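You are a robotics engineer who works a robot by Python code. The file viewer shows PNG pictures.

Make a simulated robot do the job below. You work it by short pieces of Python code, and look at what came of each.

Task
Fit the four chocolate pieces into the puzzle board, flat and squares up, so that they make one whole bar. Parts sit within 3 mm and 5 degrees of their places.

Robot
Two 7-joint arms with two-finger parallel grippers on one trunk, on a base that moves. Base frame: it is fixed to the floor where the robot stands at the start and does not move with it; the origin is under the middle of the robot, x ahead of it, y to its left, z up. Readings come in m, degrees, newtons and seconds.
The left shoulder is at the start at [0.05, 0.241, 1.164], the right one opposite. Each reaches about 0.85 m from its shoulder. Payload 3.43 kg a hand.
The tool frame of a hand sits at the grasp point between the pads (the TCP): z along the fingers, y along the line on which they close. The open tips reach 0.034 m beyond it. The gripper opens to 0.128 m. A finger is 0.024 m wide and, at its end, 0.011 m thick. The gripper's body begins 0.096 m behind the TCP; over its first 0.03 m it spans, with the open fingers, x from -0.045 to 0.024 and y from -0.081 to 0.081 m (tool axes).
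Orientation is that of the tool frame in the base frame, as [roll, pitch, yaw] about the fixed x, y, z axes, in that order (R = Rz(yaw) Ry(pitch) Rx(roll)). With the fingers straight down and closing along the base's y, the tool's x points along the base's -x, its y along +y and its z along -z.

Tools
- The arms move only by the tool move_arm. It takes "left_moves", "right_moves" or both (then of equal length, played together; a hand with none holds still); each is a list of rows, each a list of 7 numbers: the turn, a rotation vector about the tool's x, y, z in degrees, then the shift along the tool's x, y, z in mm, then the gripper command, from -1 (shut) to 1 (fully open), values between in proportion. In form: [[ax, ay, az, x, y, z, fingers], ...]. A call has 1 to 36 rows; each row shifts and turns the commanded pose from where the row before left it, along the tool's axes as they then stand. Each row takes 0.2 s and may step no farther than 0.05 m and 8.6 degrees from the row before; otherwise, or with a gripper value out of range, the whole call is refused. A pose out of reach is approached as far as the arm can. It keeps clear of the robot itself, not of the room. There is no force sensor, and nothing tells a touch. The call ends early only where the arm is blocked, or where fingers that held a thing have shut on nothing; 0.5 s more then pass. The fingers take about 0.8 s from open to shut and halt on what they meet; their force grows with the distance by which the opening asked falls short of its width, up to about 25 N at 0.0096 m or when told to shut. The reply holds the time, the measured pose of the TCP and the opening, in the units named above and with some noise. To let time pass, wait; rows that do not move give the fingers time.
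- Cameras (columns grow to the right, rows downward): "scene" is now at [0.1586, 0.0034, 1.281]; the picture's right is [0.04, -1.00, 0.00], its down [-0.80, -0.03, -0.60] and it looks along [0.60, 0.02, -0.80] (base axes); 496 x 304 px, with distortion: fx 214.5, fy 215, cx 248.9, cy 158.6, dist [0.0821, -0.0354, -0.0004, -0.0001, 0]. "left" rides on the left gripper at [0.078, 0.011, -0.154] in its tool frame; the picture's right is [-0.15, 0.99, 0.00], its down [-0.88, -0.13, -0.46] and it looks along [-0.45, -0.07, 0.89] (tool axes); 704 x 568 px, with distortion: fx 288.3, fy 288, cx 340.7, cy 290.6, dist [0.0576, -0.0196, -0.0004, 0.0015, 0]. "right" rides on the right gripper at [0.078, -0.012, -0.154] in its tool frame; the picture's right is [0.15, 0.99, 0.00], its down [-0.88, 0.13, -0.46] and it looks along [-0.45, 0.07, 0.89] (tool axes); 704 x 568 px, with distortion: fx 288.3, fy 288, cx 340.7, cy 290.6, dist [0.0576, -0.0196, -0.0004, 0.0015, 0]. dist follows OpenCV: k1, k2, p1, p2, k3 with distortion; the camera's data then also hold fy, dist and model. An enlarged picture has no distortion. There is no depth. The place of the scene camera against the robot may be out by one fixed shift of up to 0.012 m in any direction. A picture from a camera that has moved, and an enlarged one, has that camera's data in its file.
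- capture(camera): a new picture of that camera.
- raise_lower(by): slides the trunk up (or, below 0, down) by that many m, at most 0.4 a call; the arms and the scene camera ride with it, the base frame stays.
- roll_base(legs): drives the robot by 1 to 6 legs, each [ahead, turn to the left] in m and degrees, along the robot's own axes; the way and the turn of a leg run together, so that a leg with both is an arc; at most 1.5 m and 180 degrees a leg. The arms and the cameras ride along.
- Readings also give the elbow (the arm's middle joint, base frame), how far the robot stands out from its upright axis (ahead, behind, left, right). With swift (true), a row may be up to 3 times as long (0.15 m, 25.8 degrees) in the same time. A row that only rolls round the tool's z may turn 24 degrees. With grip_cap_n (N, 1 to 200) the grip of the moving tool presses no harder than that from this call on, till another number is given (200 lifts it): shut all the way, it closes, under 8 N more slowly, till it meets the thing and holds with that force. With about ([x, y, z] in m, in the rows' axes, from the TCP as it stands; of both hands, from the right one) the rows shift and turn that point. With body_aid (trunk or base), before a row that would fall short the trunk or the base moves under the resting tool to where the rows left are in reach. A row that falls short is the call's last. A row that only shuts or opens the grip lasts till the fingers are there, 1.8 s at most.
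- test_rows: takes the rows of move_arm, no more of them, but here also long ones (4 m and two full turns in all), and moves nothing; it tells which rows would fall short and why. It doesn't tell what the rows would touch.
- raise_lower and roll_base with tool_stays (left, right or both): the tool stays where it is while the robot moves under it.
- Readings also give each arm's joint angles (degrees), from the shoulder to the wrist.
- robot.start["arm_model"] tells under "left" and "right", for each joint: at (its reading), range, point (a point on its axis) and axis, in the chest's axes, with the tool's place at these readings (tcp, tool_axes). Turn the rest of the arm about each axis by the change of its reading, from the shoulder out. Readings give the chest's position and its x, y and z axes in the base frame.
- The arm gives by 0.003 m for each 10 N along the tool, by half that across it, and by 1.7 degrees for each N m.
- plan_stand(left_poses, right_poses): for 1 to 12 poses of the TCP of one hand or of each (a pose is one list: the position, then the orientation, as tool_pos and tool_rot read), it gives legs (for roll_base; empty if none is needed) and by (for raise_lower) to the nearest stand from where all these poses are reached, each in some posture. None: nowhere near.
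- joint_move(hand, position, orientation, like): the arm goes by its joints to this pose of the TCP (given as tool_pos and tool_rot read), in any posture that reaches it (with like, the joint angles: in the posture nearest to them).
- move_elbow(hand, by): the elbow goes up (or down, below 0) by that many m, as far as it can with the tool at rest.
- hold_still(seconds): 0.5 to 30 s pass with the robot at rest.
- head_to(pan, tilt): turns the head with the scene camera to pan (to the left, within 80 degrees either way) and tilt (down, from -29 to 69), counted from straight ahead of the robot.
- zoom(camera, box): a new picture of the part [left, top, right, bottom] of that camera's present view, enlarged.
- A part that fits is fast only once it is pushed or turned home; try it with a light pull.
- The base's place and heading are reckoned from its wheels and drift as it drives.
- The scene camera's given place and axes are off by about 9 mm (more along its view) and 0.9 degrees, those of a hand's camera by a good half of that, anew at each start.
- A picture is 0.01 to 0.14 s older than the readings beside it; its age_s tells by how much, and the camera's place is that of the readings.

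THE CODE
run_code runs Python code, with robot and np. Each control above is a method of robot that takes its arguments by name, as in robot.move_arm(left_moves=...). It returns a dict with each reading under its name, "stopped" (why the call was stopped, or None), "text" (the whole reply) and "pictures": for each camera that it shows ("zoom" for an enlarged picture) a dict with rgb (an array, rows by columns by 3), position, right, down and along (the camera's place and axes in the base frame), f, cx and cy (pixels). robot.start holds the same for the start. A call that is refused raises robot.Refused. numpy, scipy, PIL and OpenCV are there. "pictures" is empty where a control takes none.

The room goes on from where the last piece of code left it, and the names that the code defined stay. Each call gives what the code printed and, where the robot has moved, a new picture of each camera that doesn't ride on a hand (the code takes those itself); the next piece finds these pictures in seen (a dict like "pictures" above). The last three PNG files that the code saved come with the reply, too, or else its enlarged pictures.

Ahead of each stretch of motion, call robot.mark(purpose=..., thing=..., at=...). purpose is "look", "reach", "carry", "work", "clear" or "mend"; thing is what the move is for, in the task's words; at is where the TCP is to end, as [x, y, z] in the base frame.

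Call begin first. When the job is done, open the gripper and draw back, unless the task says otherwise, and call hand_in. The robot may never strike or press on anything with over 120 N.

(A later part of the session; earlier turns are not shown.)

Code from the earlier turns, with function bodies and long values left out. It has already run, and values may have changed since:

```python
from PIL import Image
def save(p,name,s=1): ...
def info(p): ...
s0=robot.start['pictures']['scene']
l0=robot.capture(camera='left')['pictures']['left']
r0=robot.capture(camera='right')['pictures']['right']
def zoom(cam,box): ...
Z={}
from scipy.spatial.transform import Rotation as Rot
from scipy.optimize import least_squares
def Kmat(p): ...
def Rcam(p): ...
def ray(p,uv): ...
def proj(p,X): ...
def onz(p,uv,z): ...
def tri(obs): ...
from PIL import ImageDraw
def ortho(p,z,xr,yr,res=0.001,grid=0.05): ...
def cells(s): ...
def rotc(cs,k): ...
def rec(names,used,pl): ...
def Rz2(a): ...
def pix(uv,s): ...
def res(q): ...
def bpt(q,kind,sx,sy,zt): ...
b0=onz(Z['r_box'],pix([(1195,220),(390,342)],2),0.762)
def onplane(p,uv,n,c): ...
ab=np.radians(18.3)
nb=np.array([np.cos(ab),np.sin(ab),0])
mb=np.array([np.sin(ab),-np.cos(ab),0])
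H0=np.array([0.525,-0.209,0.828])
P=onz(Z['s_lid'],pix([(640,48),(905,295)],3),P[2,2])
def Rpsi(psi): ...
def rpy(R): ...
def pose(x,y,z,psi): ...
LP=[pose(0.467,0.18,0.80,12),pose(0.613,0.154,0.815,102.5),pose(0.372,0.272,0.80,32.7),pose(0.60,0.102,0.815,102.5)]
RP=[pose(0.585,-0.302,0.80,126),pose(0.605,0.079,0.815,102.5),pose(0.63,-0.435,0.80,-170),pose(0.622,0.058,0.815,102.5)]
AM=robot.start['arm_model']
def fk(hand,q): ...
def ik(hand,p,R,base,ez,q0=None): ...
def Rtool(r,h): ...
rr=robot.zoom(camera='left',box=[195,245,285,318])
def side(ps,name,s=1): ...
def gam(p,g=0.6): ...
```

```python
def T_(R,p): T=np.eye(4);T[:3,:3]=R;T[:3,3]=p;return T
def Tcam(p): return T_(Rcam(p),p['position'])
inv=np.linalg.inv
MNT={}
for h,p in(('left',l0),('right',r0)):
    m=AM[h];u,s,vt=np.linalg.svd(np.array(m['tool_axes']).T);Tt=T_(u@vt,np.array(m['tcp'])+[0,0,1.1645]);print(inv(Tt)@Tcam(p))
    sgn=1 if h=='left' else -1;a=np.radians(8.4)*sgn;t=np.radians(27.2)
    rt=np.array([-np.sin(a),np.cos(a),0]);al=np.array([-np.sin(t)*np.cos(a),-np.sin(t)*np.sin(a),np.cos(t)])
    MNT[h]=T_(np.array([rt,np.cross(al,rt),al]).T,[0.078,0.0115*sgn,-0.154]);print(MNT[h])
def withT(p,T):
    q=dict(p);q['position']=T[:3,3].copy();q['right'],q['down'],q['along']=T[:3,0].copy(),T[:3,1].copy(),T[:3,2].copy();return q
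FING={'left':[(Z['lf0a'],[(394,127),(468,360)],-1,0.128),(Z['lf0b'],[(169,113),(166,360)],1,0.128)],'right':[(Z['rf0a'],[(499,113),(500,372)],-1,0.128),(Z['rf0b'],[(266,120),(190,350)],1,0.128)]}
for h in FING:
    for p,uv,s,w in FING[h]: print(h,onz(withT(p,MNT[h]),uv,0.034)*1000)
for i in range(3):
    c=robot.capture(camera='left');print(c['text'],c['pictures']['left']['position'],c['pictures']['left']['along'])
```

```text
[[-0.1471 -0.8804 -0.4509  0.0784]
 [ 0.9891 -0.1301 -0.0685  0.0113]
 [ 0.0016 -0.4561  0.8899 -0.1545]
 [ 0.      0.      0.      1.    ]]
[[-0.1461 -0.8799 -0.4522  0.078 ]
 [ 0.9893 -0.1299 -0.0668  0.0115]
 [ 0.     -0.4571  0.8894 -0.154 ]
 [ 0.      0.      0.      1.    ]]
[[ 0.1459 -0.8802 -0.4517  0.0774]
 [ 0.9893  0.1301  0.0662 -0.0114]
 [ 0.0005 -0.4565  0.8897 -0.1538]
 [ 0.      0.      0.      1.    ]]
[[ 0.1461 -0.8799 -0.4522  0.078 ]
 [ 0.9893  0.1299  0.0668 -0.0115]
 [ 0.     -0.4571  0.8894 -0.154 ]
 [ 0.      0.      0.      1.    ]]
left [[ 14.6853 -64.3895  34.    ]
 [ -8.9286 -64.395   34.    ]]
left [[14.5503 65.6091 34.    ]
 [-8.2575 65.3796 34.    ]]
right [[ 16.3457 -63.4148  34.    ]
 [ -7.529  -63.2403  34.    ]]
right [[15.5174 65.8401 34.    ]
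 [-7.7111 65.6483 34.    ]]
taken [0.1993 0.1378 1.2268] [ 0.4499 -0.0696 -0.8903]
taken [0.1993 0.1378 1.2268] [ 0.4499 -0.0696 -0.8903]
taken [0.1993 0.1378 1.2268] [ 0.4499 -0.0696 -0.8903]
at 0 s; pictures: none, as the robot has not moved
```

```python
from scipy.ndimage import map_coordinates,gaussian_filter
LAY=["VVVLL","VFUUL","VFFUL","FFUUL"]
CELL={n:[(r,c) for r in range(4) for c in range(5) if LAY[r][c]==n] for n in 'VFUL'}
DK=['p','g','wt','wb','h1','h2','hx','hy','w','hr','hb']
D=np.array([24,0.35,17.25,22.1,10.5,5,48.4,60.4,17.3,5.1,11])/1000
def e_(k): v=np.zeros(len(DK));v[DK.index(k)]=1;return v
def cellc(r,c): return np.array([(1.5-r)*D[0],(2-c)*D[0],0])
def mk_edges(n):
    E=[];O=np.zeros(len(DK))
    if n=='B':
        cs=[(1,1),(1,-1),(-1,-1),(-1,1)]
        def V(s,o,z): return np.array([s[0]*(e_('hx')+o),s[1]*(e_('hy')+o),z])
        for i in range(4):
            a,b=cs[i],cs[(i+1)%4]
            for kind,o,z in(('it',O,e_('hr')),('if',O,O),('ot',e_('w'),e_('hr')),('ob',e_('w'),-e_('hb'))): E.append((kind+str(i),V(a,o,z),V(b,o,z),36))
        return E
    C=set(CELL[n])
    for r,c in CELL[n]:
        cx,cy=(1.5-r)*e_('p'),(2-c)*e_('p');h1=e_('h1');h=h1+e_('h2');hs=e_('p')/2-e_('g')
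        cs=[(1,1),(1,-1),(-1,-1),(-1,1)];nb_=[(r-1,c),(r,c+1),(r+1,c),(r,c-1)]
        def V(s,hw,z): return np.array([cx+s[0]*hw,cy+s[1]*hw,z])
        for i in range(4):
            a,b=cs[i],cs[(i+1)%4]
            E.append(('top',V(a,e_('wt')/2,h),V(b,e_('wt')/2,h),7))
            E.append(('fb',V(a,e_('wb')/2,h1),V(b,e_('wb')/2,h1),5))
            if nb_[i] not in C:
                E.append(('st',V(a,hs,h1),V(b,hs,h1),7));E.append(('sb',V(a,hs,O),V(b,hs,O),7))
                if nb_[i-1] not in C: E.append(('sv',V(a,hs,O),V(a,hs,h1),3))
    return E
SAM={}
for n in 'VFULB':
    A=[];Dd=[];K=[]
    for kind,a,b,m in mk_edges(n):
        for t in np.linspace(0.15 if m<20 else 0.03,0.85 if m<20 else 0.97,m): A.append(a+(b-a)*t);Dd.append(b-a);K.append(kind)
    SAM[n]=(np.array(A),np.array(Dd),np.array(K))
def boxp(lo,hi): return np.array([[1,0,0,-hi[0]],[-1,0,0,lo[0]],[0,1,0,-hi[1]],[0,-1,0,lo[1]],[0,0,1,-hi[2]],[0,0,-1,lo[2]]],float)
def solids(n):
    p,g,wt,wb,h1,h2,hx,hy,w,hr,hb=D;S=[]
    if n=='B':
        X,Y=hx+w,hy+w
        return [boxp([-X,-Y,-hb],[X,Y,0]),boxp([hx,-Y,-hb],[X,Y,hr]),boxp([-X,-Y,-hb],[-hx,Y,hr]),boxp([-X,hy,-hb],[X,Y,hr]),boxp([-X,-Y,-hb],[X,-hy,hr])]
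    C=set(CELL[n])
    for r,c in C:
        x,y,_=cellc(r,c);e=[p/2+(1e-4 if q in C else -g) for q in((r-1,c),(r+1,c),(r,c-1),(r,c+1))]
        S.append(boxp([x-e[1],y-e[3],0],[x+e[0],y+e[2],h1]))
        k=(wb-wt)/2/h2;P=[[sx,sy,k,-(sx*x+sy*y+wb/2+k*h1)] for sx,sy in((1,0),(-1,0),(0,1),(0,-1))]+[[0,0,1,-h1-h2],[0,0,-1,h1]]
        P=np.array(P,float);S.append(P/np.linalg.norm(P[:,:3],axis=1)[:,None])
    return S
def occl(P,o,S,eps=4e-5):
    hid=np.zeros(len(P),bool);d=o-P
    for pl in S:
        a=P@pl[:,:3].T+pl[:,3]+eps;b=d@pl[:,:3].T;b[np.abs(b)<1e-12]=1e-12
        t=-a/b;t0=np.where(b<0,t,0).max(1).clip(0);t1=np.where(b>0,t,1).min(1).clip(None,1);hid|=t0<t1
    return hid
def ap(T,P): return np.asarray(P,float)@T[:3,:3].T+T[:3,3]
def hand_solids(w):
    S=[boxp([-0.05,-0.085,-0.13],[0.026,0.085,-0.095])]
    for s in(1,-1):
        for z0,z1,t in((0.0,0.0345,0.0135),(-0.03,0.0,0.017),(-0.1,-0.03,0.021)):
            ys=sorted([s*(w/2-0.0007),s*(w/2+t)]);S.append(boxp([-0.0135,ys[0],z0],[0.0135,ys[1],z1]))
    return S
def visible(p,n,W,hand=None):
    A,Dd,K=SAM[n];P=ap(W[n],A@D);o=np.array(p['position']);hid=np.zeros(len(P),bool)
    for m,T in W.items(): Ti=inv(T);hid|=occl(ap(Ti,P),ap(Ti,o),solids(m))
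    if hand is not None: Ti=inv(hand[0]);hid|=occl(ap(Ti,P),ap(Ti,o),hand_solids(hand[1]))
    uv=proj(p,P);H,Wd=p['rgb'].shape[:2]
    ok=~hid&(uv[:,0]>3)&(uv[:,0]<Wd-4)&(uv[:,1]>3)&(uv[:,1]<H-4)
    t=proj(p,P+(Dd@D)@W[n][:3,:3].T*0.01)-uv;t/=np.linalg.norm(t,axis=1)[:,None]+1e-12
    return ok,uv,np.c_[-t[:,1],t[:,0]],np.linalg.norm(P-o,axis=1)
_G={}
def gimg(p):
    k=id(p['rgb'])
    if k not in _G: _G[k]=(p['rgb'],[gaussian_filter(np.sqrt(p['rgb'][...,c]/255.+0.02),0.7).astype('f4') for c in range(3)])
    return _G[k][1]
def match(p,n,W,hand,rmm,kinds=None,thr=0.006):
    ok,uv,nr,dist=visible(p,n,W,hand);K=SAM[n][2]
    if kinds is not None: ok&=np.array([k.startswith(tuple(kinds)) for k in K])
    idx=np.where(ok)[0]
    if not len(idx): return idx,np.zeros((0,2)),np.zeros((0,2))
    r=max(1.5,rmm/1000*p['f']/np.median(dist[idx]));s=np.arange(-r-1,r+1.01,0.25);tt=np.arange(-3,3.1,1)
    u=uv[idx];nn=nr[idx];tn=np.c_[nn[:,1],-nn[:,0]]
    Q=u[:,None,None]+nn[:,None,None]*s[None,:,None,None]+tn[:,None,None]*tt[None,None,:,None]
    pr=np.stack([map_coordinates(g,[Q[...,1],Q[...,0]],order=1,mode='nearest').mean(2) for g in gimg(p)],-1)
    gr=np.linalg.norm((pr[:,6:]-pr[:,:-6])*[1,1,0.5],axis=2)/1.5;sc=s[3:-3]
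    pk=np.zeros_like(gr,bool);pk[:,1:-1]=(gr[:,1:-1]>=gr[:,:-2])&(gr[:,1:-1]>=gr[:,2:])
    score=np.where(pk&(gr>thr),np.sqrt(gr)*np.exp(-0.5*(sc/(0.8*r))**2),0);j=score.argmax(1);good=score.max(1)>0
    return idx[good],(u+nn*sc[j][:,None])[good],nn[good]
def overlay(p,W,hand=None,s=1.5,names=None,g=0.7):
    im=Image.fromarray(gam(p,g));im=im.resize((int(im.width*s),int(im.height*s)),Image.LANCZOS);d=ImageDraw.Draw(im)
    for n in names or W:
        ok,uv,_,_=visible(p,n,W,hand)
        for u,v in (uv[ok]+0.5)*s-0.5: d.ellipse([u-1,v-1,u+1,v+1],fill=(0,255,255))
    return np.array(im)
def Tz(x,y,z,a): return T_(Rot.from_euler('z',a,degrees=True).as_matrix(),[x,y,z])
def yaw(T): return np.degrees(np.arctan2(T[1,0],T[0,0]))
def cen(n): return np.zeros(3) if n=='B' else np.mean([cellc(*q) for q in CELL[n]],0)
def dT(v,c=np.zeros(3)):
    R=Rot.from_rotvec(v[3:6]).as_matrix();return T_(R,v[:3]+c-R@c)
def from_tops(p,pairs,ztop):
    X=onz(p,[uv for _,uv in pairs],ztop)[:,:2];L=np.array([cellc(*q)[:2] for q,_ in pairs]);a=L-L.mean(0);b=X-X.mean(0)
    an=np.arctan2((a[:,0]*b[:,1]-a[:,1]*b[:,0]).sum(),(a*b).sum());t=X.mean(0)-Rz2(an)@L.mean(0);return Tz(*t,ztop-D[4]-D[5],np.degrees(an))
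def pproj(p,Tc,P):
    c=(P-Tc[:3,3])@Tc[:3,:3];x=c[:,0]/c[:,2];y=c[:,1]/c[:,2]
    if 'dist' in p:
        r2=x*x+y*y;k1,k2,p1,p2,k3=p['dist'];rad=1+k1*r2+k2*r2*r2;x,y=x*rad+2*p1*x*y+p2*(r2+2*x*x), y*rad+p1*(r2+2*y*y)+2*p2*x*y
    return np.c_[x*p['f']+p['cx'],y*p.get('fy',p['f'])+p['cy']]
def fit(ps,n,W,hand=None,free=(0,1,5),dims=(),sched=(1.5,0.8,0.35,0.3),kinds=None,verbose=True):
    global D
    W=dict(W);di=[DK.index(k) for k in dims];free=list(free)
    for r in sched:
        kk=kinds if kinds is not None else (('top','sv','it','ot') if r>0.5 else None)
        M=[(p,Tcam(p),*match(p,n,W,hand,r,kk)) for p in ps];T0=W[n];use=di if r<=0.5 else []
        def un(q):
            v=np.zeros(6);v[free]=q[:len(free)];d=D.copy();d[use]+=q[len(free):];return T0@dT(v,cen(n)),d
        def f(q):
            T,d=un(q);return np.concatenate([((pproj(p,Tc,ap(T,SAM[n][0][i]@d))-u)*nn).sum(1) for p,Tc,i,u,nn in M]+[q[len(free):]*1000])
        o=least_squares(f,np.zeros(len(free)+len(use)),loss='cauchy',f_scale=0.5 if r<0.5 else 1.5,x_scale=1e-3);W[n],D=un(o.x)
    if verbose: print(n,'n',len(o.fun),'med px %.2f'%np.median(np.abs(o.fun)),'cen',ap(W[n],cen(n))*1000,'yaw %.2f'%yaw(W[n]),{k:round(D[DK.index(k)]*1000,2) for k in dims})
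    return W[n]
W={}
W['F']=from_tops(Z['r_red'],[((1,1),pix((406,604),1.6)),((3,0),pix((876,621),1.6)),((2,2),pix((635,346),1.6))],0.778)
W['U']=from_tops(Z['r_white'],[((3,2),(342,254)),((3,3),(273,290)),((1,2),(443,372))],0.778)
W['V']=from_tops(Z['l_b'],[((2,0),(516,193)),((0,2),(360,123))],0.778)
W['L']=from_tops(Z['s_lid2'],[((0,4),pix((985,520),3)),((3,4),pix((1305,495),3)),((0,3),pix((1040,618),3))],0.778)
W['B']=Tz(0.6123,0.105,0.773,12.4)
W['F']=fit([Z['r_red']],'F',W,dims=('g','wt','wb','h1','h2'))
W['U']=fit([Z['r_w2']],'U',W,dims=('g','wt','wb','h1','h2'))
W['V']=fit([Z['lV0']],'V',W);W['L']=fit([Z['s_lid2']],'L',W)
side([overlay(Z['r_w2'],W,s=1),overlay(Z['lV0'],W,s=1)],'a.png');side([overlay(Z['s_lid2'],W,s=2)],'b.png')
```

```text
F n 281 med px 0.29 cen [392.6367 288.0375 762.5   ] yaw -57.33 {'g': np.float64(0.31), 'wt': np.float64(17.35), 'wb': np.float64(21.46), 'h1': np.float64(10.82), 'h2': np.float64(5.18)}
U n 303 med px 0.21 cen [ 578.324  -293.4231  762.5   ] yaw 38.72 {'g': np.float64(0.26), 'wt': np.float64(17.28), 'wb': np.float64(21.55), 'h1': np.float64(8.7), 'h2': np.float64(5.0)}
V n 314 med px 0.01 cen [455.339  168.1725 762.5   ] yaw -78.72 {}
L n 240 med px 0.26 cen [ 631.6878 -433.3645  762.5   ] yaw 97.84 {}
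at 0 s; pictures: a.png, b.png
```

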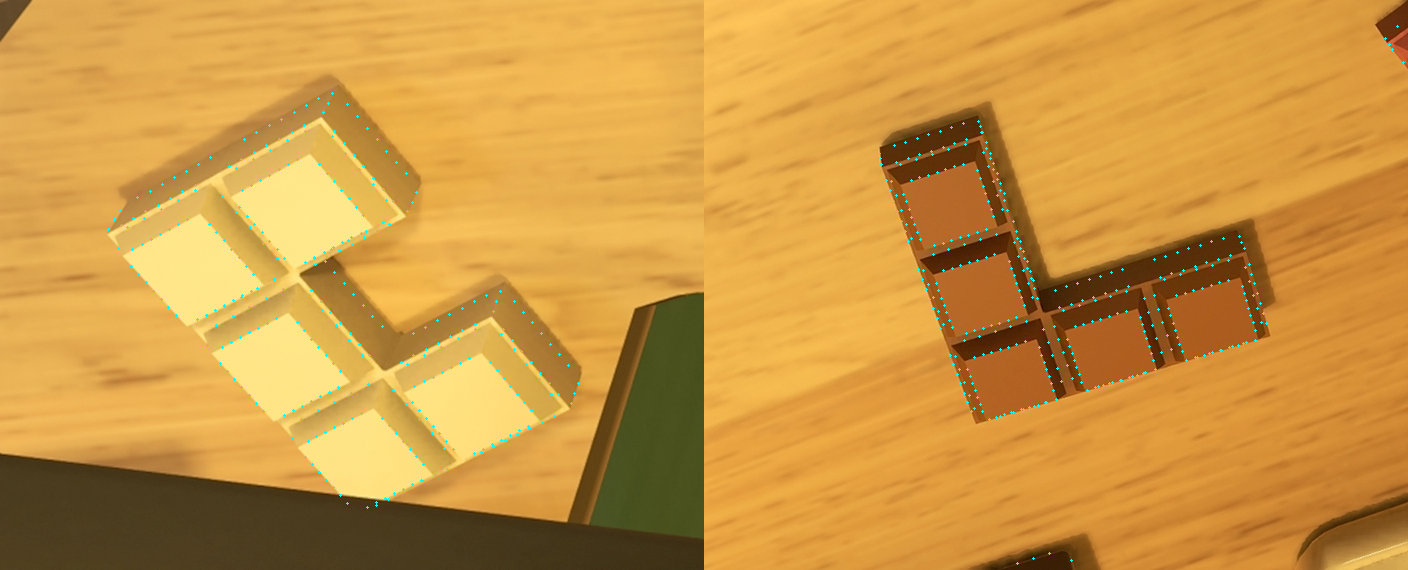

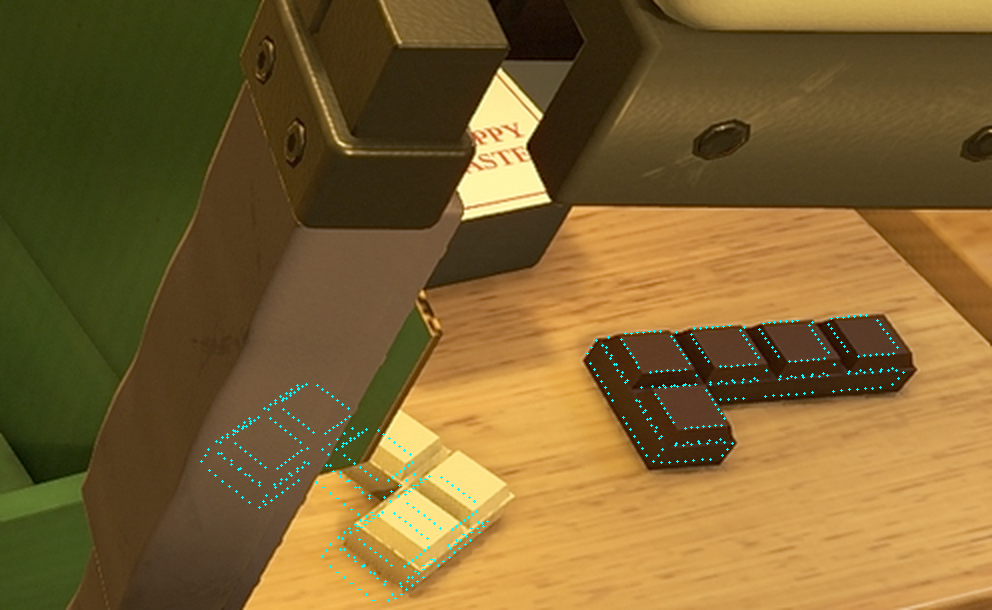

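```python
D[4]=0.0108;D[5]=0.00515
W['U']=fit([Z['r_w2']],'U',W,free=(0,1,2,5),dims=('g','wt','wb','h1','h2'))
W['F']=fit([Z['r_red']],'F',W,free=(0,1,2,5),dims=('g','wt','wb','h1','h2'))
W['V']=fit([Z['lV0']],'V',W,free=(0,1,2,5),sched=(1.5,1.5,.8,.8,.35,.3));W['L']=fit([Z['s_lid2']],'L',W)
W0={k:v.copy() for k,v in W.items()}
side([overlay(Z['r_w2'],W,s=1),overlay(Z['lV0'],W,s=1)],'a.png')
robot.mark(purpose='reach',thing='brown chocolate piece',at=[0.465,0.18,0.80])
r=robot.roll_base(legs=[[0.11,8]]);print(r['text'])
l1=robot.capture(camera='left')['pictures']['left'];r1=robot.capture(camera='right')['pictures']['right']
side([l1,r1],'b.png')
for h,p in(('left',l1),('right',r1)): T=Tcam(p)@inv(MNT[h]);print(T[:3,3],rpy(T[:3,:3]))
```

```text
U n 304 med px 0.14 cen [ 578.5814 -293.5134  760.1152] yaw 38.72 {'g': np.float64(0.25), 'wt': np.float64(17.29), 'wb': np.float64(21.55), 'h1': np.float64(10.74), 'h2': np.float64(5.01)}
F n 292 med px 0.27 cen [392.2662 286.7915 763.6779] yaw -57.33 {'g': np.float64(0.35), 'wt': np.float64(17.29), 'wb': np.float64(21.42), 'h1': np.float64(10.79), 'h2': np.float64(5.13)}
V n 315 med px 0.22 cen [454.8604 168.1105 761.1318] yaw -78.71 {}
L n 225 med px 0.41 cen [ 629.6989 -433.0868  762.5   ] yaw 97.84 {}
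time: 1.5
left_tool_pos: [0.3639, 0.1701, 1.0729]
left_tool_rot: [-179.8, -0.2, -172.2]
left_gripper_width: 0.1281
left_joint angles: [111.6, 39.5, -79.1, 130.3, -61.0, 97.2, -85.7]
left_elbow: [0.3296, 0.4671, 1.2601]
right_tool_pos: [0.4581, -0.1166, 1.0369]
right_tool_rot: [179.8, 0.0, -172.0]
right_gripper_width: 0.1278
right_joint angles: [83.0, 42.7, -58.5, 126.5, -77.7, 114.4, -95.0]
right_elbow: [0.4491, -0.3902, 1.1454]
trunk travel left (down, up): [-0.336, 0.065]
robot x, y, heading: [0.1032, 0.0043, 7.8]
stands out: [0.377, 0.28, 0.487, 0.509]
chest position: [0.105, 0.0081, 1.1635]
chest axes: [[0.9907, 0.1361, -0.0003], [-0.1361, 0.9907, -0.0001], [0.0003, 0.0002, 1.0]]
head pan, tilt: [2.2, 53.3]
[0.3627 0.1706 1.0726] [-179.985    -0.2539 -172.2064]
[ 0.4591 -0.1166  1.0379] [ 179.8865   -0.0495 -172.1519]
at 1 s; pictures: scene, a.png, b.png
```

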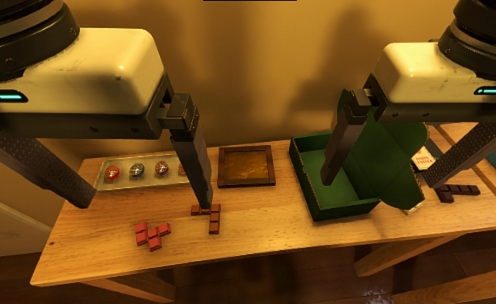

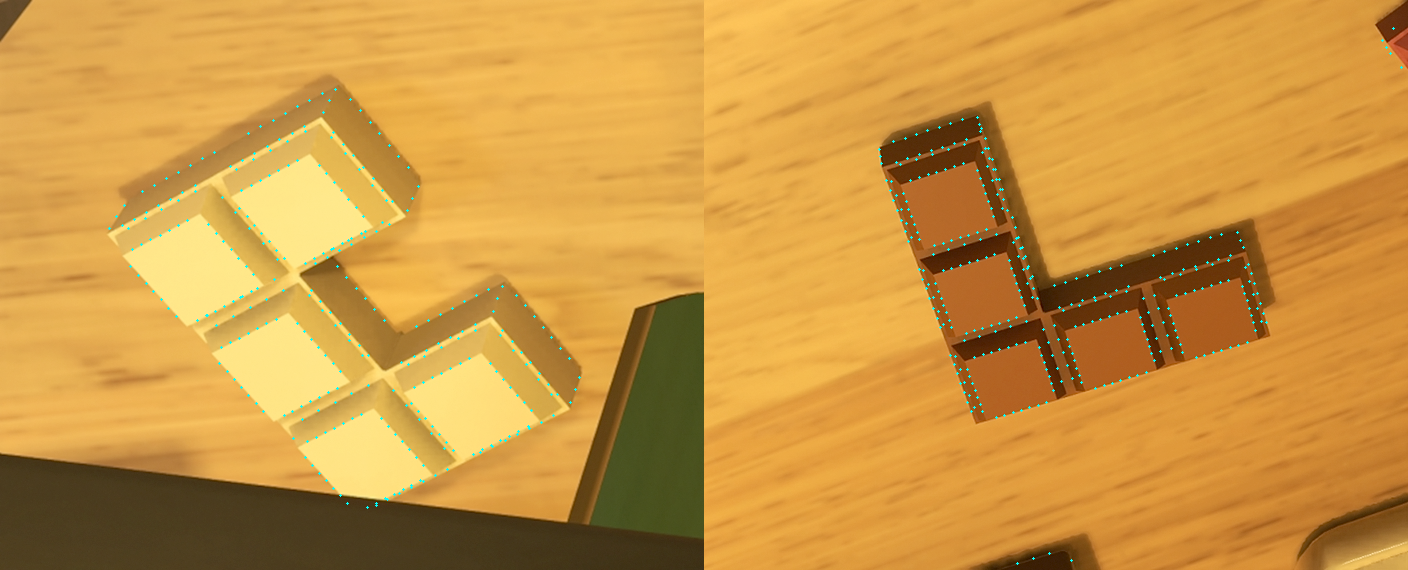

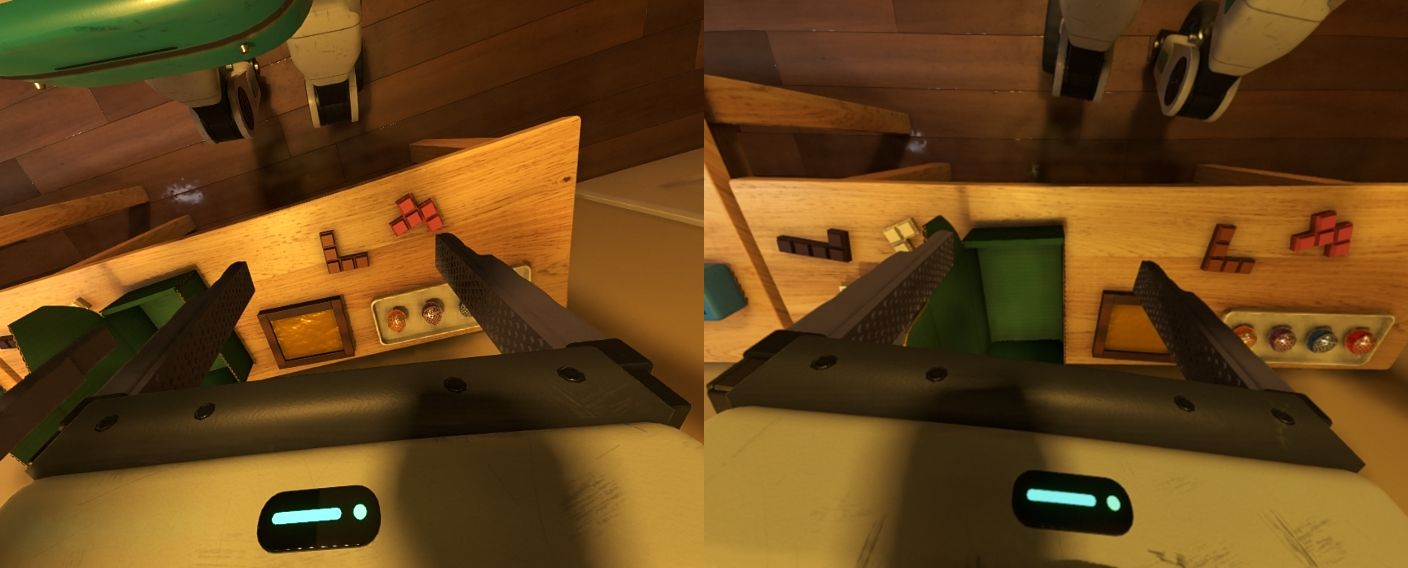

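```python
CAL={h:MNT[h].copy() for h in MNT}
CAL['left'][:3,3]+=[-0.003,-0.0005,0.001];CAL['right'][:3,3]+=[-0.004,-0.0012,0.0]
WID={'left':0.128,'right':0.128}
def fixp(h,p):
    Tt=Tcam(p)@inv(MNT[h]);q=withT(p,Tt@CAL[h]);q['Tt']=Tt;q['h']=h;q['w']=WID[h];return q
def cap(h): return fixp(h,robot.capture(camera=h)['pictures'][h])
def zoom_on(h,P,full,margin=8,minw=117):
    uv=proj(full,P);lo=uv.min(0)-margin;hi=uv.max(0)+margin;c=(lo+hi)/2;H,Wd=full['rgb'].shape[:2]
    w=min(Wd,max(hi[0]-lo[0],(hi[1]-lo[1])*Wd/H,minw));hh=w*H/Wd
    c=np.clip(c,[w/2,hh/2],[Wd-w/2,H-hh/2]);p=zoom(h,[c[0]-w/2,c[1]-hh/2,c[0]+w/2,c[1]+hh/2])
    return fixp(h,p) if h!='scene' else p
def opts(n,W): return ap(W[n],SAM[n][0]@D)
def hd(p): return (p['Tt'],p['w']) if 'Tt' in p else None
OBS=[]
def look(h,names,minw=100,free=(0,1,2,5),sched=(3,3,1.5,0.8,0.35,0.3),margin=10,tag=None):
    full=cap(h);out={}
    for n in names:
        p=zoom_on(h,opts(n,W),full,margin=margin,minw=minw)
        W[n]=fit([p],n,W,hd(p),free=(0,1,5),sched=sched[:2],verbose=False)
        W[n]=fit([p],n,W,hd(p),free=free,sched=sched[2:]);out[n]=p
        OBS.append(dict(h=h,n=n,p=p,Tco=inv(Tcam(p))@W[n],W={m:inv(Tcam(p))@T for m,T in W.items()},tag=tag))
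    return full,out
f,o=look('left','VFB',minw=90,tag='l1')
side([overlay(o[n],W,hd(o[n]),s=1) for n in 'VF'],'a.png');side([overlay(o['B'],W,hd(o['B']),s=2)],'b.png');pB1=o['B']
Wl=dict(W)
f,o=look('right','L',minw=90,sched=(6,4,3,1.5,0.8,.35,.3),tag='r1');side([overlay(o[n],W,hd(o[n]),s=1) for n in 'L'],'c.png')
```

```text
V n 350 med px 0.25 cen [455.7626 169.047  760.9212] yaw -78.88 {}
F n 383 med px 0.26 cen [390.9929 287.02   761.5719] yaw -57.44 {}
B n 378 med px 0.25 cen [612.5224 105.1189 772.7267] yaw 12.11 {}
L n 60 med px 0.79 cen [ 629.2859 -437.1701  761.7834] yaw 98.99 {}
at 1 s; pictures: a.png, b.png, c.png
```

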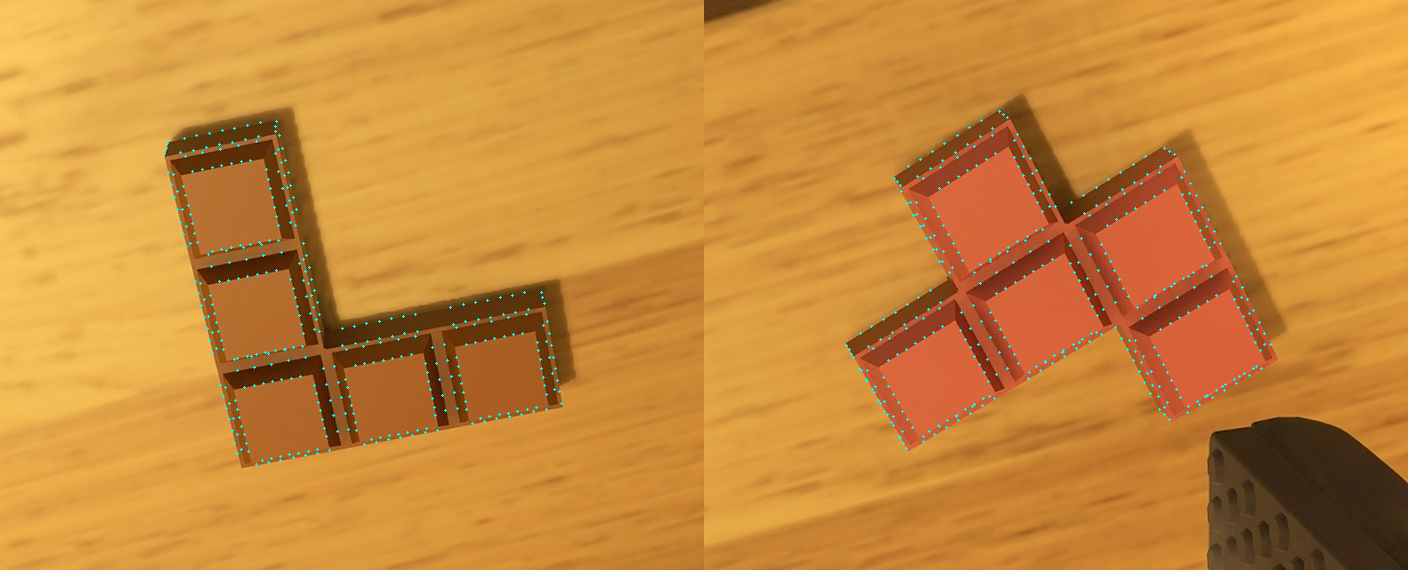

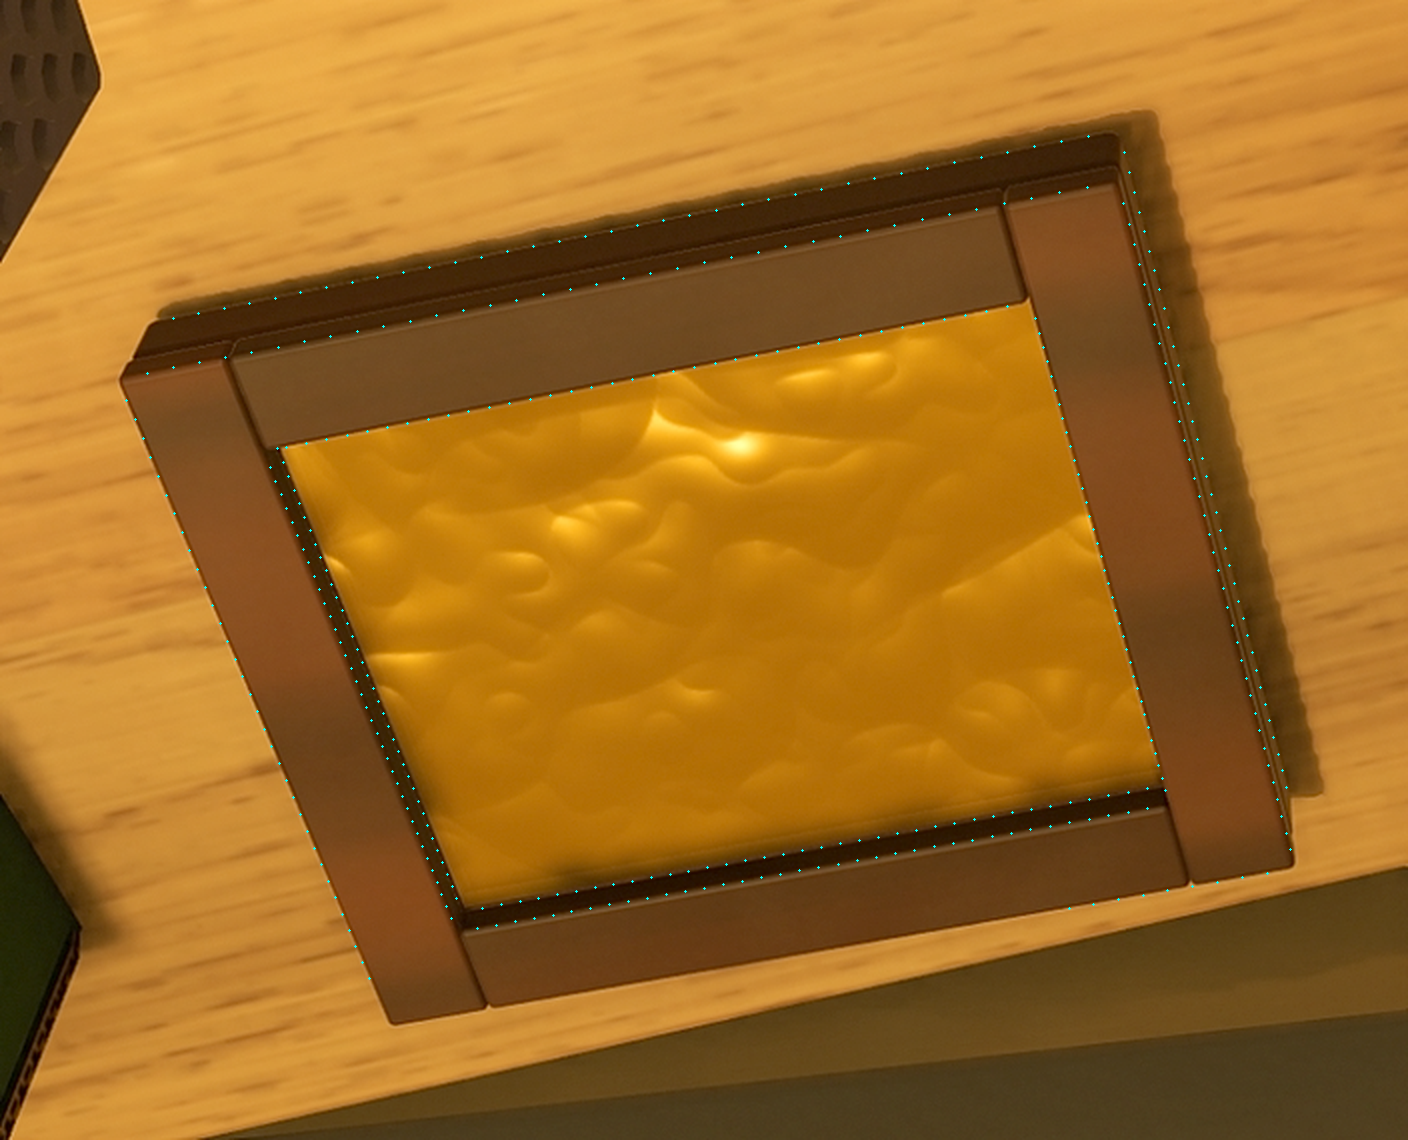

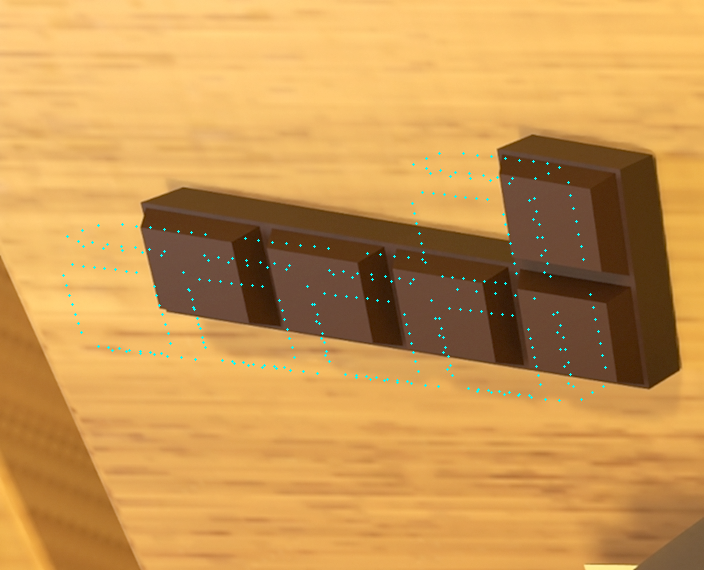

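```python
OBS.pop();p=o['L']
W['L']=from_tops(p,[((0,4),(566,338)),((3,4),(197,274)),((0,3),(552,222))],0.777)
f,o=look('right','L',minw=90,tag='r1')
def Ttool(h): return cap(h)['Tt']
def Tp(x,y,z,psi): return T_(Rpsi(psi),[x,y,z])
def psi_of(T): return np.degrees(np.arctan2(-T[0,1],T[1,1]))
def gcmd(w): return float(np.clip(w/0.064-1,-1,1))
def rows_of(T0,Ts,gs):
    rows=[];T=T0
    for Tn,g in zip(Ts,gs):
        d=inv(T)@Tn;rows.append([*map(float,np.degrees(Rot.from_matrix(d[:3,:3]).as_rotvec())),*map(float,d[:3,3]*1000),float(g)]);T=Tn
    return rows
from scipy.interpolate import BSpline
def path(T0,ways,psi0=None,vmax=0.045,wmax=8.3,Tend=None,nmin=2):
    # ways: control points (x,y,z,psi); rounded corners, eased at both ends
    p0=psi_of(T0)
    if psi0 is not None: p0+=360*np.round((psi0-p0)/360)
    C=np.array([[*T0[:3,3],p0]]+[list(w) for w in ways],float);k=min(2,len(C)-1)
    sp=BSpline(np.r_[[0]*k,np.linspace(0,1,len(C)-k+1),[1]*k],C,k);u=np.linspace(0,1,1500);Q=sp(u);d=np.diff(Q,axis=0)
    s=np.r_[0,np.cumsum(np.maximum(np.linalg.norm(d[:,:3],axis=1)/vmax,np.abs(d[:,3])/wmax)+1e-9)]
    n=nmin
    while True:
        i=np.arange(n);v=np.minimum(1,np.minimum((i+1)/2.2,(n-i)/2.6))
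        if v.sum()>=s[-1]:break
        n+=1
    fr=np.cumsum(v)/v.sum();Q=sp(np.interp(fr*s[-1],s,u))
    e0=Rot.from_matrix(Rpsi(p0).T@T0[:3,:3]).as_rotvec();e1=np.zeros(3) if Tend is None else Rot.from_matrix(Rpsi(C[-1,3]).T@Tend[:3,:3]).as_rotvec()
    return [T_(Rpsi(q[3])@Rot.from_rotvec(e0*(1-a)+e1*a).as_matrix(),q[:3]) for q,a in zip(Q,fr)]
def show(T): 
    return '%s psi %.2f zaxis(deg) %s'%((T[:3,3]*1000).round(2),psi_of(T),np.degrees(T[:2,2]).round(2))
GR={'left':1.,'right':1.};CMD={}
def rep(r,h):
    WID[h]=r[h+'_gripper_width'];T=Ttool(h)
    print('t',r['time'],'stopped',r['stopped'],'w',WID[h],'q',r[h+'_joint angles'],'elbow',r[h+'_elbow'],'chest',r['chest position']);print(' cmd ',show(CMD[h]));print(' meas',show(T),r[h+'_tool_pos']);return T
def go(h,T0,Ts,g=None,**kw):
    if g is None: gs=[GR[h]]*len(Ts)
    elif np.isscalar(g): gs=np.interp(np.arange(len(Ts))+1,[0,max(1,len(Ts)*0.6)],[GR[h],g])
    else: gs=g
    r=robot.move_arm(**{h+'_moves':rows_of(T0,Ts,gs)},**kw);GR[h]=float(gs[-1]);CMD[h]=Ts[-1];rep(r,h);return r
GP={'V':cellc(1,0),'F':cellc(2,2)+[0,-0.003,0],'U':cellc(2,3)+[0,-0.003,0],'L':cellc(1.5,4)}
def gpose(n): g=ap(W[n],GP[n]);return g,yaw(W[n])+90
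g,ps=gpose('V');print(g,ps)
T0=Ttool('left');Ts=path(T0,[(g[0]-0.02,g[1],0.95,ps),(g[0],g[1],0.84,ps)]);print(len(Ts))
robot.mark(purpose='reach',thing='brown chocolate piece',at=[float(g[0]),float(g[1]),0.80])
r=go('left',T0,Ts,gcmd(0.088));print(r['pictures'].keys())
f,o=look('left','VFB',tag='l2')
side([f,overlay(o['V'],W,hd(o['V']),s=1)],'a.png');side([overlay(o[n],W,hd(o[n]),s=1) for n in 'FB'],'b.png')
```

```text
L n 285 med px 0.25 cen [ 622.7447 -425.6225  756.0618] yaw 95.99 {}
[0.468  0.1812 0.7609] 11.121077389572122
8
t 3.6 stopped None w 0.0883 q [84.5, 35.6, -100.9, 113.6, -100.2, 79.0, -97.2] elbow [0.3612, 0.4506, 1.1346] chest [0.1057, 0.0068, 1.1633]
 cmd  [468.04 181.24 840.  ] psi 11.12 zaxis(deg) [0. 0.]
 meas [473.43 179.62 837.46] psi 11.20 zaxis(deg) [0.18 0.09] [0.4734, 0.179, 0.8375]
dict_keys([])
V n 218 med px 0.33 cen [455.8842 167.8361 759.8931] yaw -78.82 {}
F n 72 med px 0.76 cen [391.2373 285.0556 762.9369] yaw -53.89 {}
B n 79 med px 0.28 cen [612.8872 104.3809 772.8549] yaw 12.19 {}
Traceback (most recent call last):
  File "code16", line 48, in <module>
    side([f,overlay(o['V'],W,hd(o['V']),s=1)],'a.png');side([overlay(o[n],W,hd(o[n]),s=1) for n in 'FB'],'b.png')
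    ~~~~^^^^^^^^^^^^^^^^^^^^^^^^^^^^^^^^^^^^^^^^^^^^^^
  File "code11", line 8, in side
    save({'rgb':np.hstack([p['rgb'] if isinstance(p,dict) else p for p in ps])},name,s)
                ~~~~~~~~~^^^^^^^^^^^^^^^^^^^^^^^^^^^^^^^^^^^^^^^^^^^^^^^^^^^^^
ValueError: all the input array dimensions except for the concatenation axis must match exactly, but along dimension 0, the array at index 0 has size 568 and the array at index 1 has size 570
at 4 s; pictures: scene, 049_zoom.png, 050_zoom.png, 051_zoom.png
```

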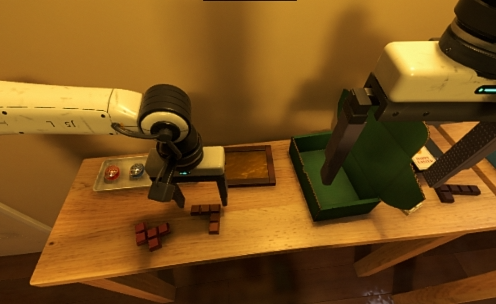

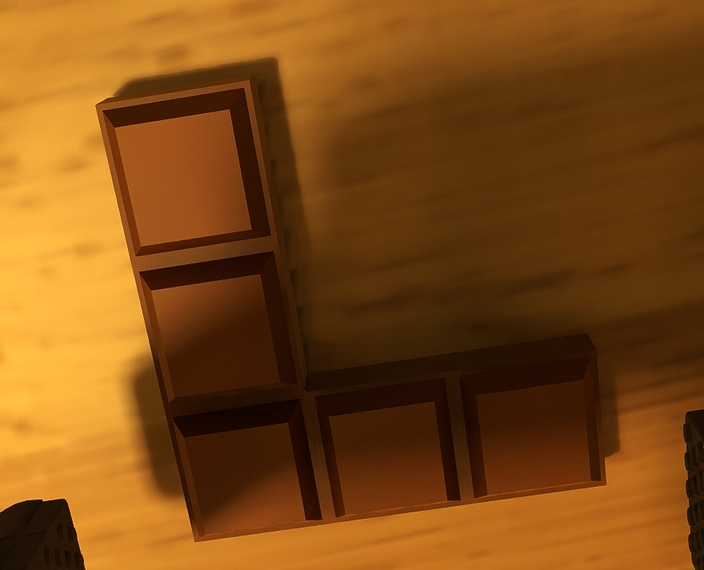

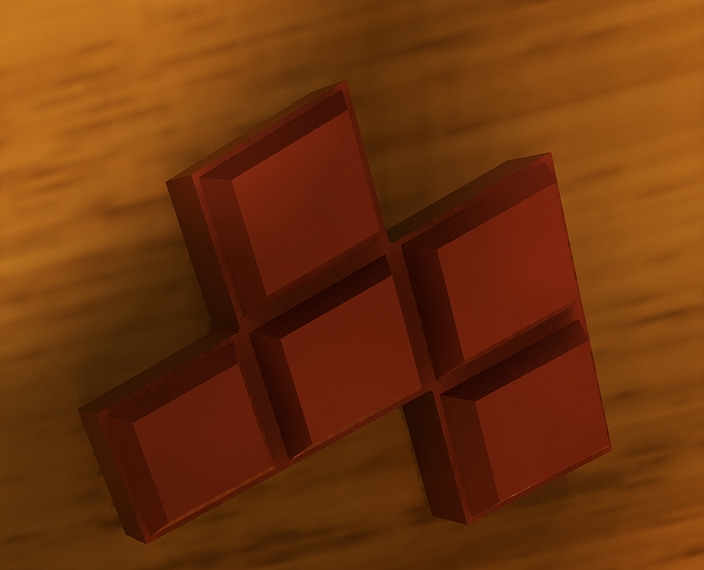

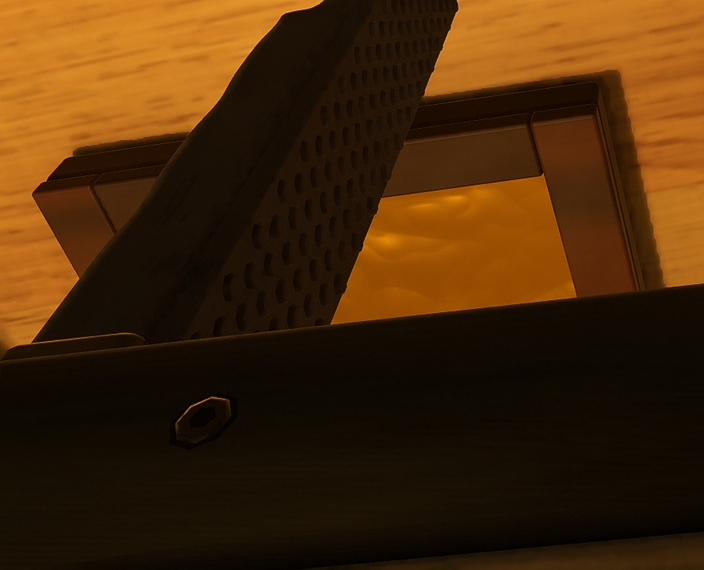

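```python
def side(ps,name,s=1):
    a=[p['rgb'] if isinstance(p,dict) else p for p in ps];H=max(x.shape[0] for x in a)
    save({'rgb':np.hstack([np.pad(x,((0,H-x.shape[0]),(0,0),(0,0))) for x in a])},name,s)
match.__defaults__=(None,0.0025)
del OBS[-3:];W['F']=Wl['F']
print(show(Ttool('left')))
f,o=look('left','VFB',tag='l2')
side([f,overlay(o['V'],W,hd(o['V']),s=1)],'a.png');side([overlay(o[n],W,hd(o[n]),s=1) for n in 'FB'],'b.png')
for n in 'VF':
    T=fit([o[n]],n,W,hd(o[n]),free=range(6),sched=(.35,.3,.3),dims=('g','wt','wb','h1','h2'));print(np.degrees(T[:2,2]))
def fingz(h,f):
    return [zoom_on(h,ap(f['Tt'],[[x,s*WID[h]/2,0.034] for x in(-0.012,0.012)]),f,minw=90) for s in(-1,1)]
fz=fingz('left',f);side([gam(p,0.5) for p in fz],'c.png')
```

```text
[473.43 179.62 837.46] psi 11.20 zaxis(deg) [0.18 0.09]
V n 286 med px 0.46 cen [455.9114 167.8209 759.8054] yaw -78.82 {}
F n 146 med px 0.57 cen [390.4112 286.3472 761.6559] yaw -57.29 {}
B n 82 med px 0.32 cen [612.9546 104.4127 772.7889] yaw 12.24 {}
V n 304 med px 0.20 cen [455.9466 167.7767 760.6037] yaw -78.79 {'g': np.float64(0.25), 'wt': np.float64(17.26), 'wb': np.float64(21.66), 'h1': np.float64(9.48), 'h2': np.float64(5.25)}
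[0.3374 0.0965]
F n 159 med px 0.28 cen [390.4434 286.7893 761.4229] yaw -57.27 {'g': np.float64(0.16), 'wt': np.float64(17.09), 'wb': np.float64(21.87), 'h1': np.float64(8.95), 'h2': np.float64(5.13)}
[ 0.4353 -0.1557]
at 4 s; pictures: a.png, b.png, c.png
```

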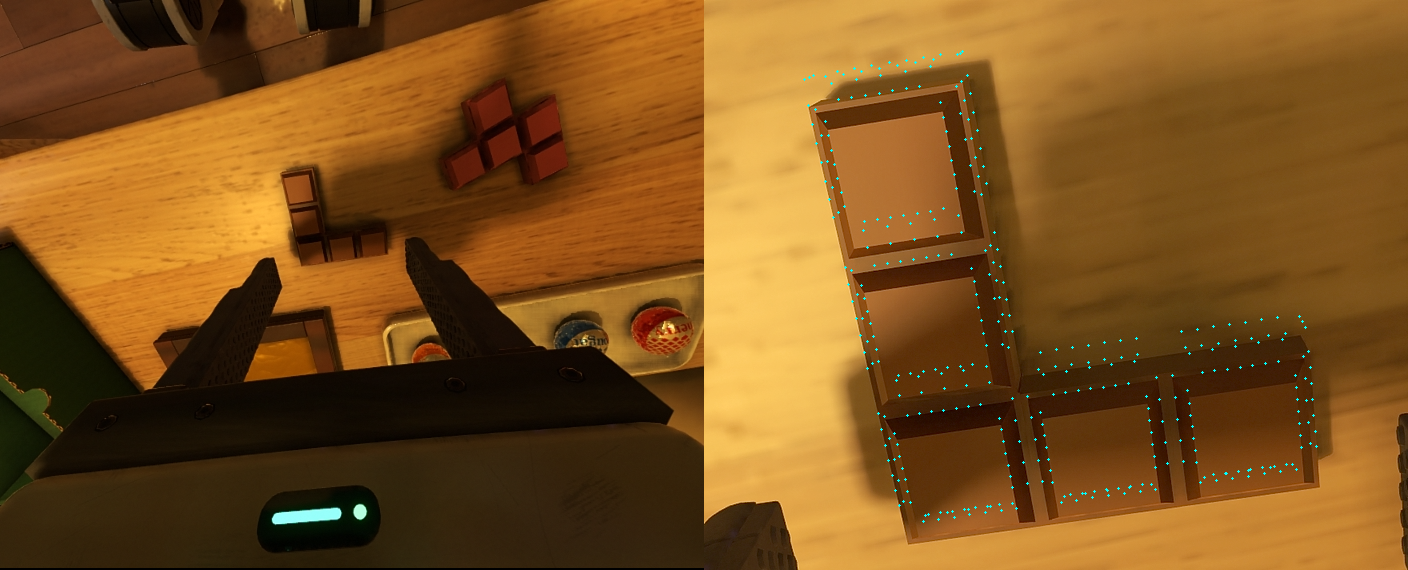

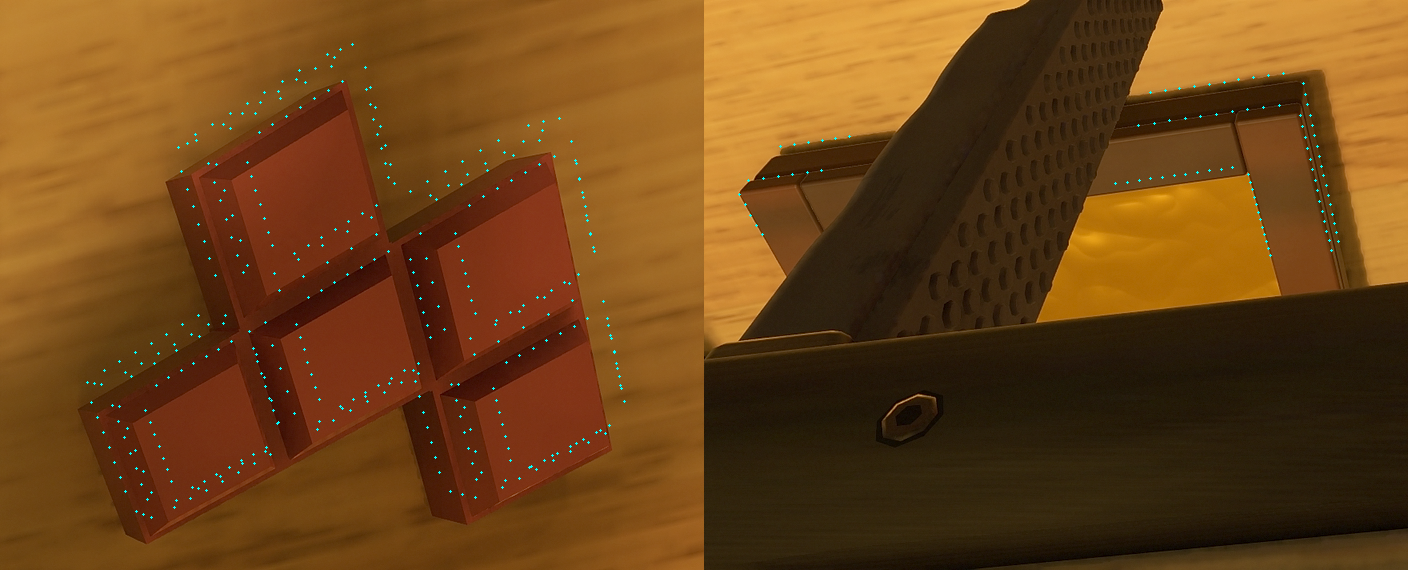

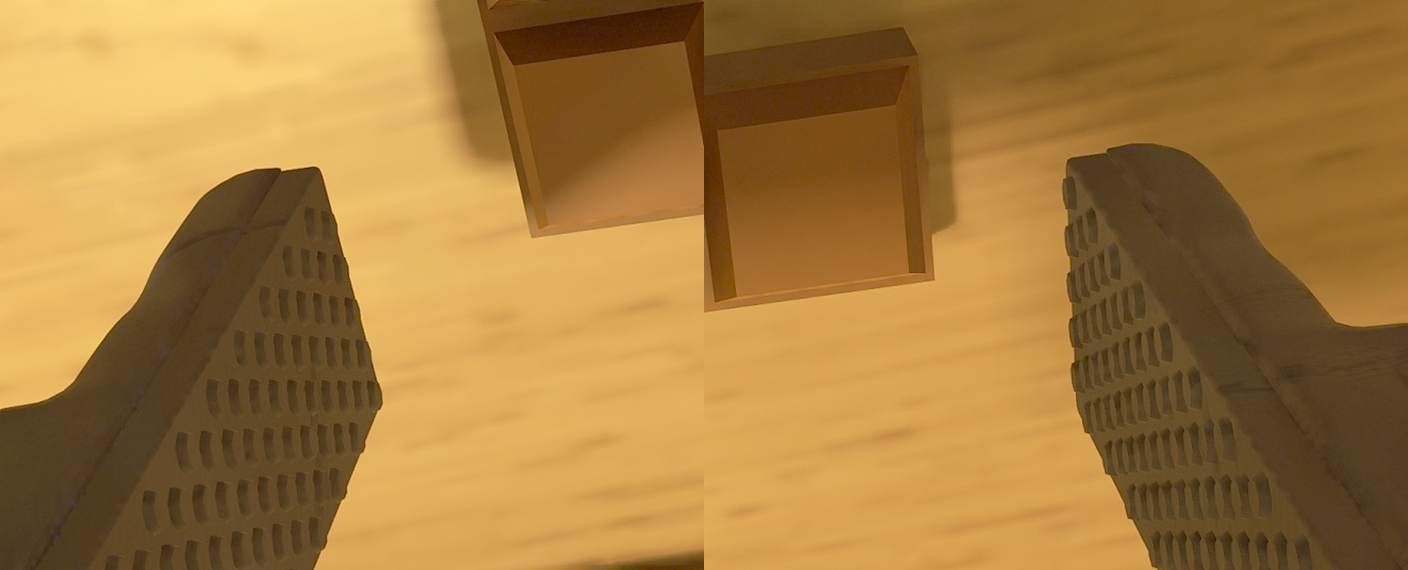

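```python
D[:6]=np.array([24,0.28,17.28,21.55,10.75,5.05])/1000
def coarse(p,n,W,hand,rng=10,dyaw=(0,),dz=(0,)):
    ok,uv,nr,dist=visible(p,n,W,hand);K=SAM[n][2];ok&=np.array([k[:2] in('to','st','it','ot','if','fb') for k in K]);L=(SAM[n][0]@D)[ok];nr=nr[ok]
    ppm=p['f']/np.median(dist)/1000;G=[gaussian_filter(g,max(0.8,0.3*ppm)) for g in gimg(p)[:2]];gx=[np.gradient(g,axis=1) for g in G];gy=[np.gradient(g,axis=0) for g in G]
    s=np.arange(-rng,rng+.01,0.4)/1000;S=np.array([[a,b,0] for a in s for b in s]);best=(-9,None);Tc=Tcam(p);H,Wd=G[0].shape
    for a in dyaw:
      for z in dz:
        T=W[n]@dT(np.array([0,0,z/1000,0,0,np.radians(a)]),cen(n));P=ap(T,L)
        u=np.round(pproj(p,Tc,(P[None]+S[:,None]).reshape(-1,3))).astype(int).reshape(len(S),-1,2);ui=u[...,0].clip(0,Wd-1);vi=u[...,1].clip(0,H-1)
        gn=sum(np.abs(x[vi,ui]*nr[:,0]+y[vi,ui]*nr[:,1]) for x,y in zip(gx,gy));gt=sum(np.abs(x[vi,ui]*nr[:,1]-y[vi,ui]*nr[:,0]) for x,y in zip(gx,gy))
        sc=np.sqrt((gn-gt).clip(0,0.03)).mean(1);j=sc.argmax()
        if sc[j]>best[0]: T=T.copy();T[:3,3]+=S[j];best=(sc[j],T)
    return best[1]
def look(h,names,minw=100,free=(0,1,2,5),rng=8,dyaw=(0,),dz=(0,),margin=12,tag=None):
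    full=cap(h);out={}
    for n in names:
        p=zoom_on(h,opts(n,W),full,margin=margin,minw=minw)
        W[n]=coarse(p,n,W,hd(p),rng,dyaw,dz)
        W[n]=fit([p],n,W,hd(p),free=[k for k in free if k not in(3,4)],sched=(1,0.8),verbose=False)
        W[n]=fit([p],n,W,hd(p),free=free,sched=(0.6,0.35,0.3,0.3));out[n]=p
        if 3 in free: print('    tilt',np.degrees(W[n][:2,2]).round(2))
        OBS.append(dict(h=h,n=n,p=p,Tco=inv(Tcam(p))@W[n],W={m:inv(Tcam(p))@T for m,T in W.items()},tag=tag))
    return full,out
del OBS[-3:]
f,o=look('left','VF',tag='l2',free=range(6));f,o2=look('left','B',tag='l2');o.update(o2)
side([f,overlay(o['V'],W,hd(o['V']),s=1)],'a.png');side([overlay(o[n],W,hd(o[n]),s=1) for n in 'FB'],'b.png')
D0=D.copy()
for n in 'VF':
    T=fit([o[n]],n,W,hd(o[n]),free=range(6),sched=(.35,.3,.3),dims=('g','wt','wb','h1','h2'));print(np.degrees(T[:2,2]));D=D0.copy()
FING['left']+=[(fz[0],[(319,167),(381,407)],-1,0.0883),(fz[1],[(363,158),(375,420)],1,0.0883)]
for p,uv,s,w in FING['left']: print(onz(withT(p,CAL['left']),uv,0.034)*1000)
```

```text
V n 368 med px 0.23 cen [459.5535 168.4835 759.6378] yaw -78.78 {}
    tilt [0.04 0.16]
F n 363 med px 0.24 cen [394.5882 286.5339 759.9304] yaw -57.32 {}
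    tilt [0.08 0.07]
B n 90 med px 0.24 cen [616.0092 105.0258 772.7782] yaw 12.23 {}
V n 373 med px 0.04 cen [459.5825 168.4968 759.4897] yaw -78.77 {'g': np.float64(0.27), 'wt': np.float64(17.26), 'wb': np.float64(21.66), 'h1': np.float64(10.86), 'h2': np.float64(4.96)}
[0.0523 0.0595]
F n 368 med px 0.02 cen [394.5852 286.616  759.7661] yaw -57.32 {'g': np.float64(0.26), 'wt': np.float64(17.25), 'wb': np.float64(21.68), 'h1': np.float64(10.79), 'h2': np.float64(4.99)}
[0.0861 0.0776]
[[ 12.0221 -64.4858  34.    ]
 [-11.4662 -64.4913  34.    ]]
[[ 11.8878  64.8213  34.    ]
 [-10.7987  64.593   34.    ]]
[[ 11.9889 -44.6358  34.    ]
 [-11.9411 -44.8672  34.    ]]
[[ 11.9367  44.9929  34.    ]
 [-12.4265  44.9572  34.    ]]
at 4 s; pictures: a.png, b.png
```

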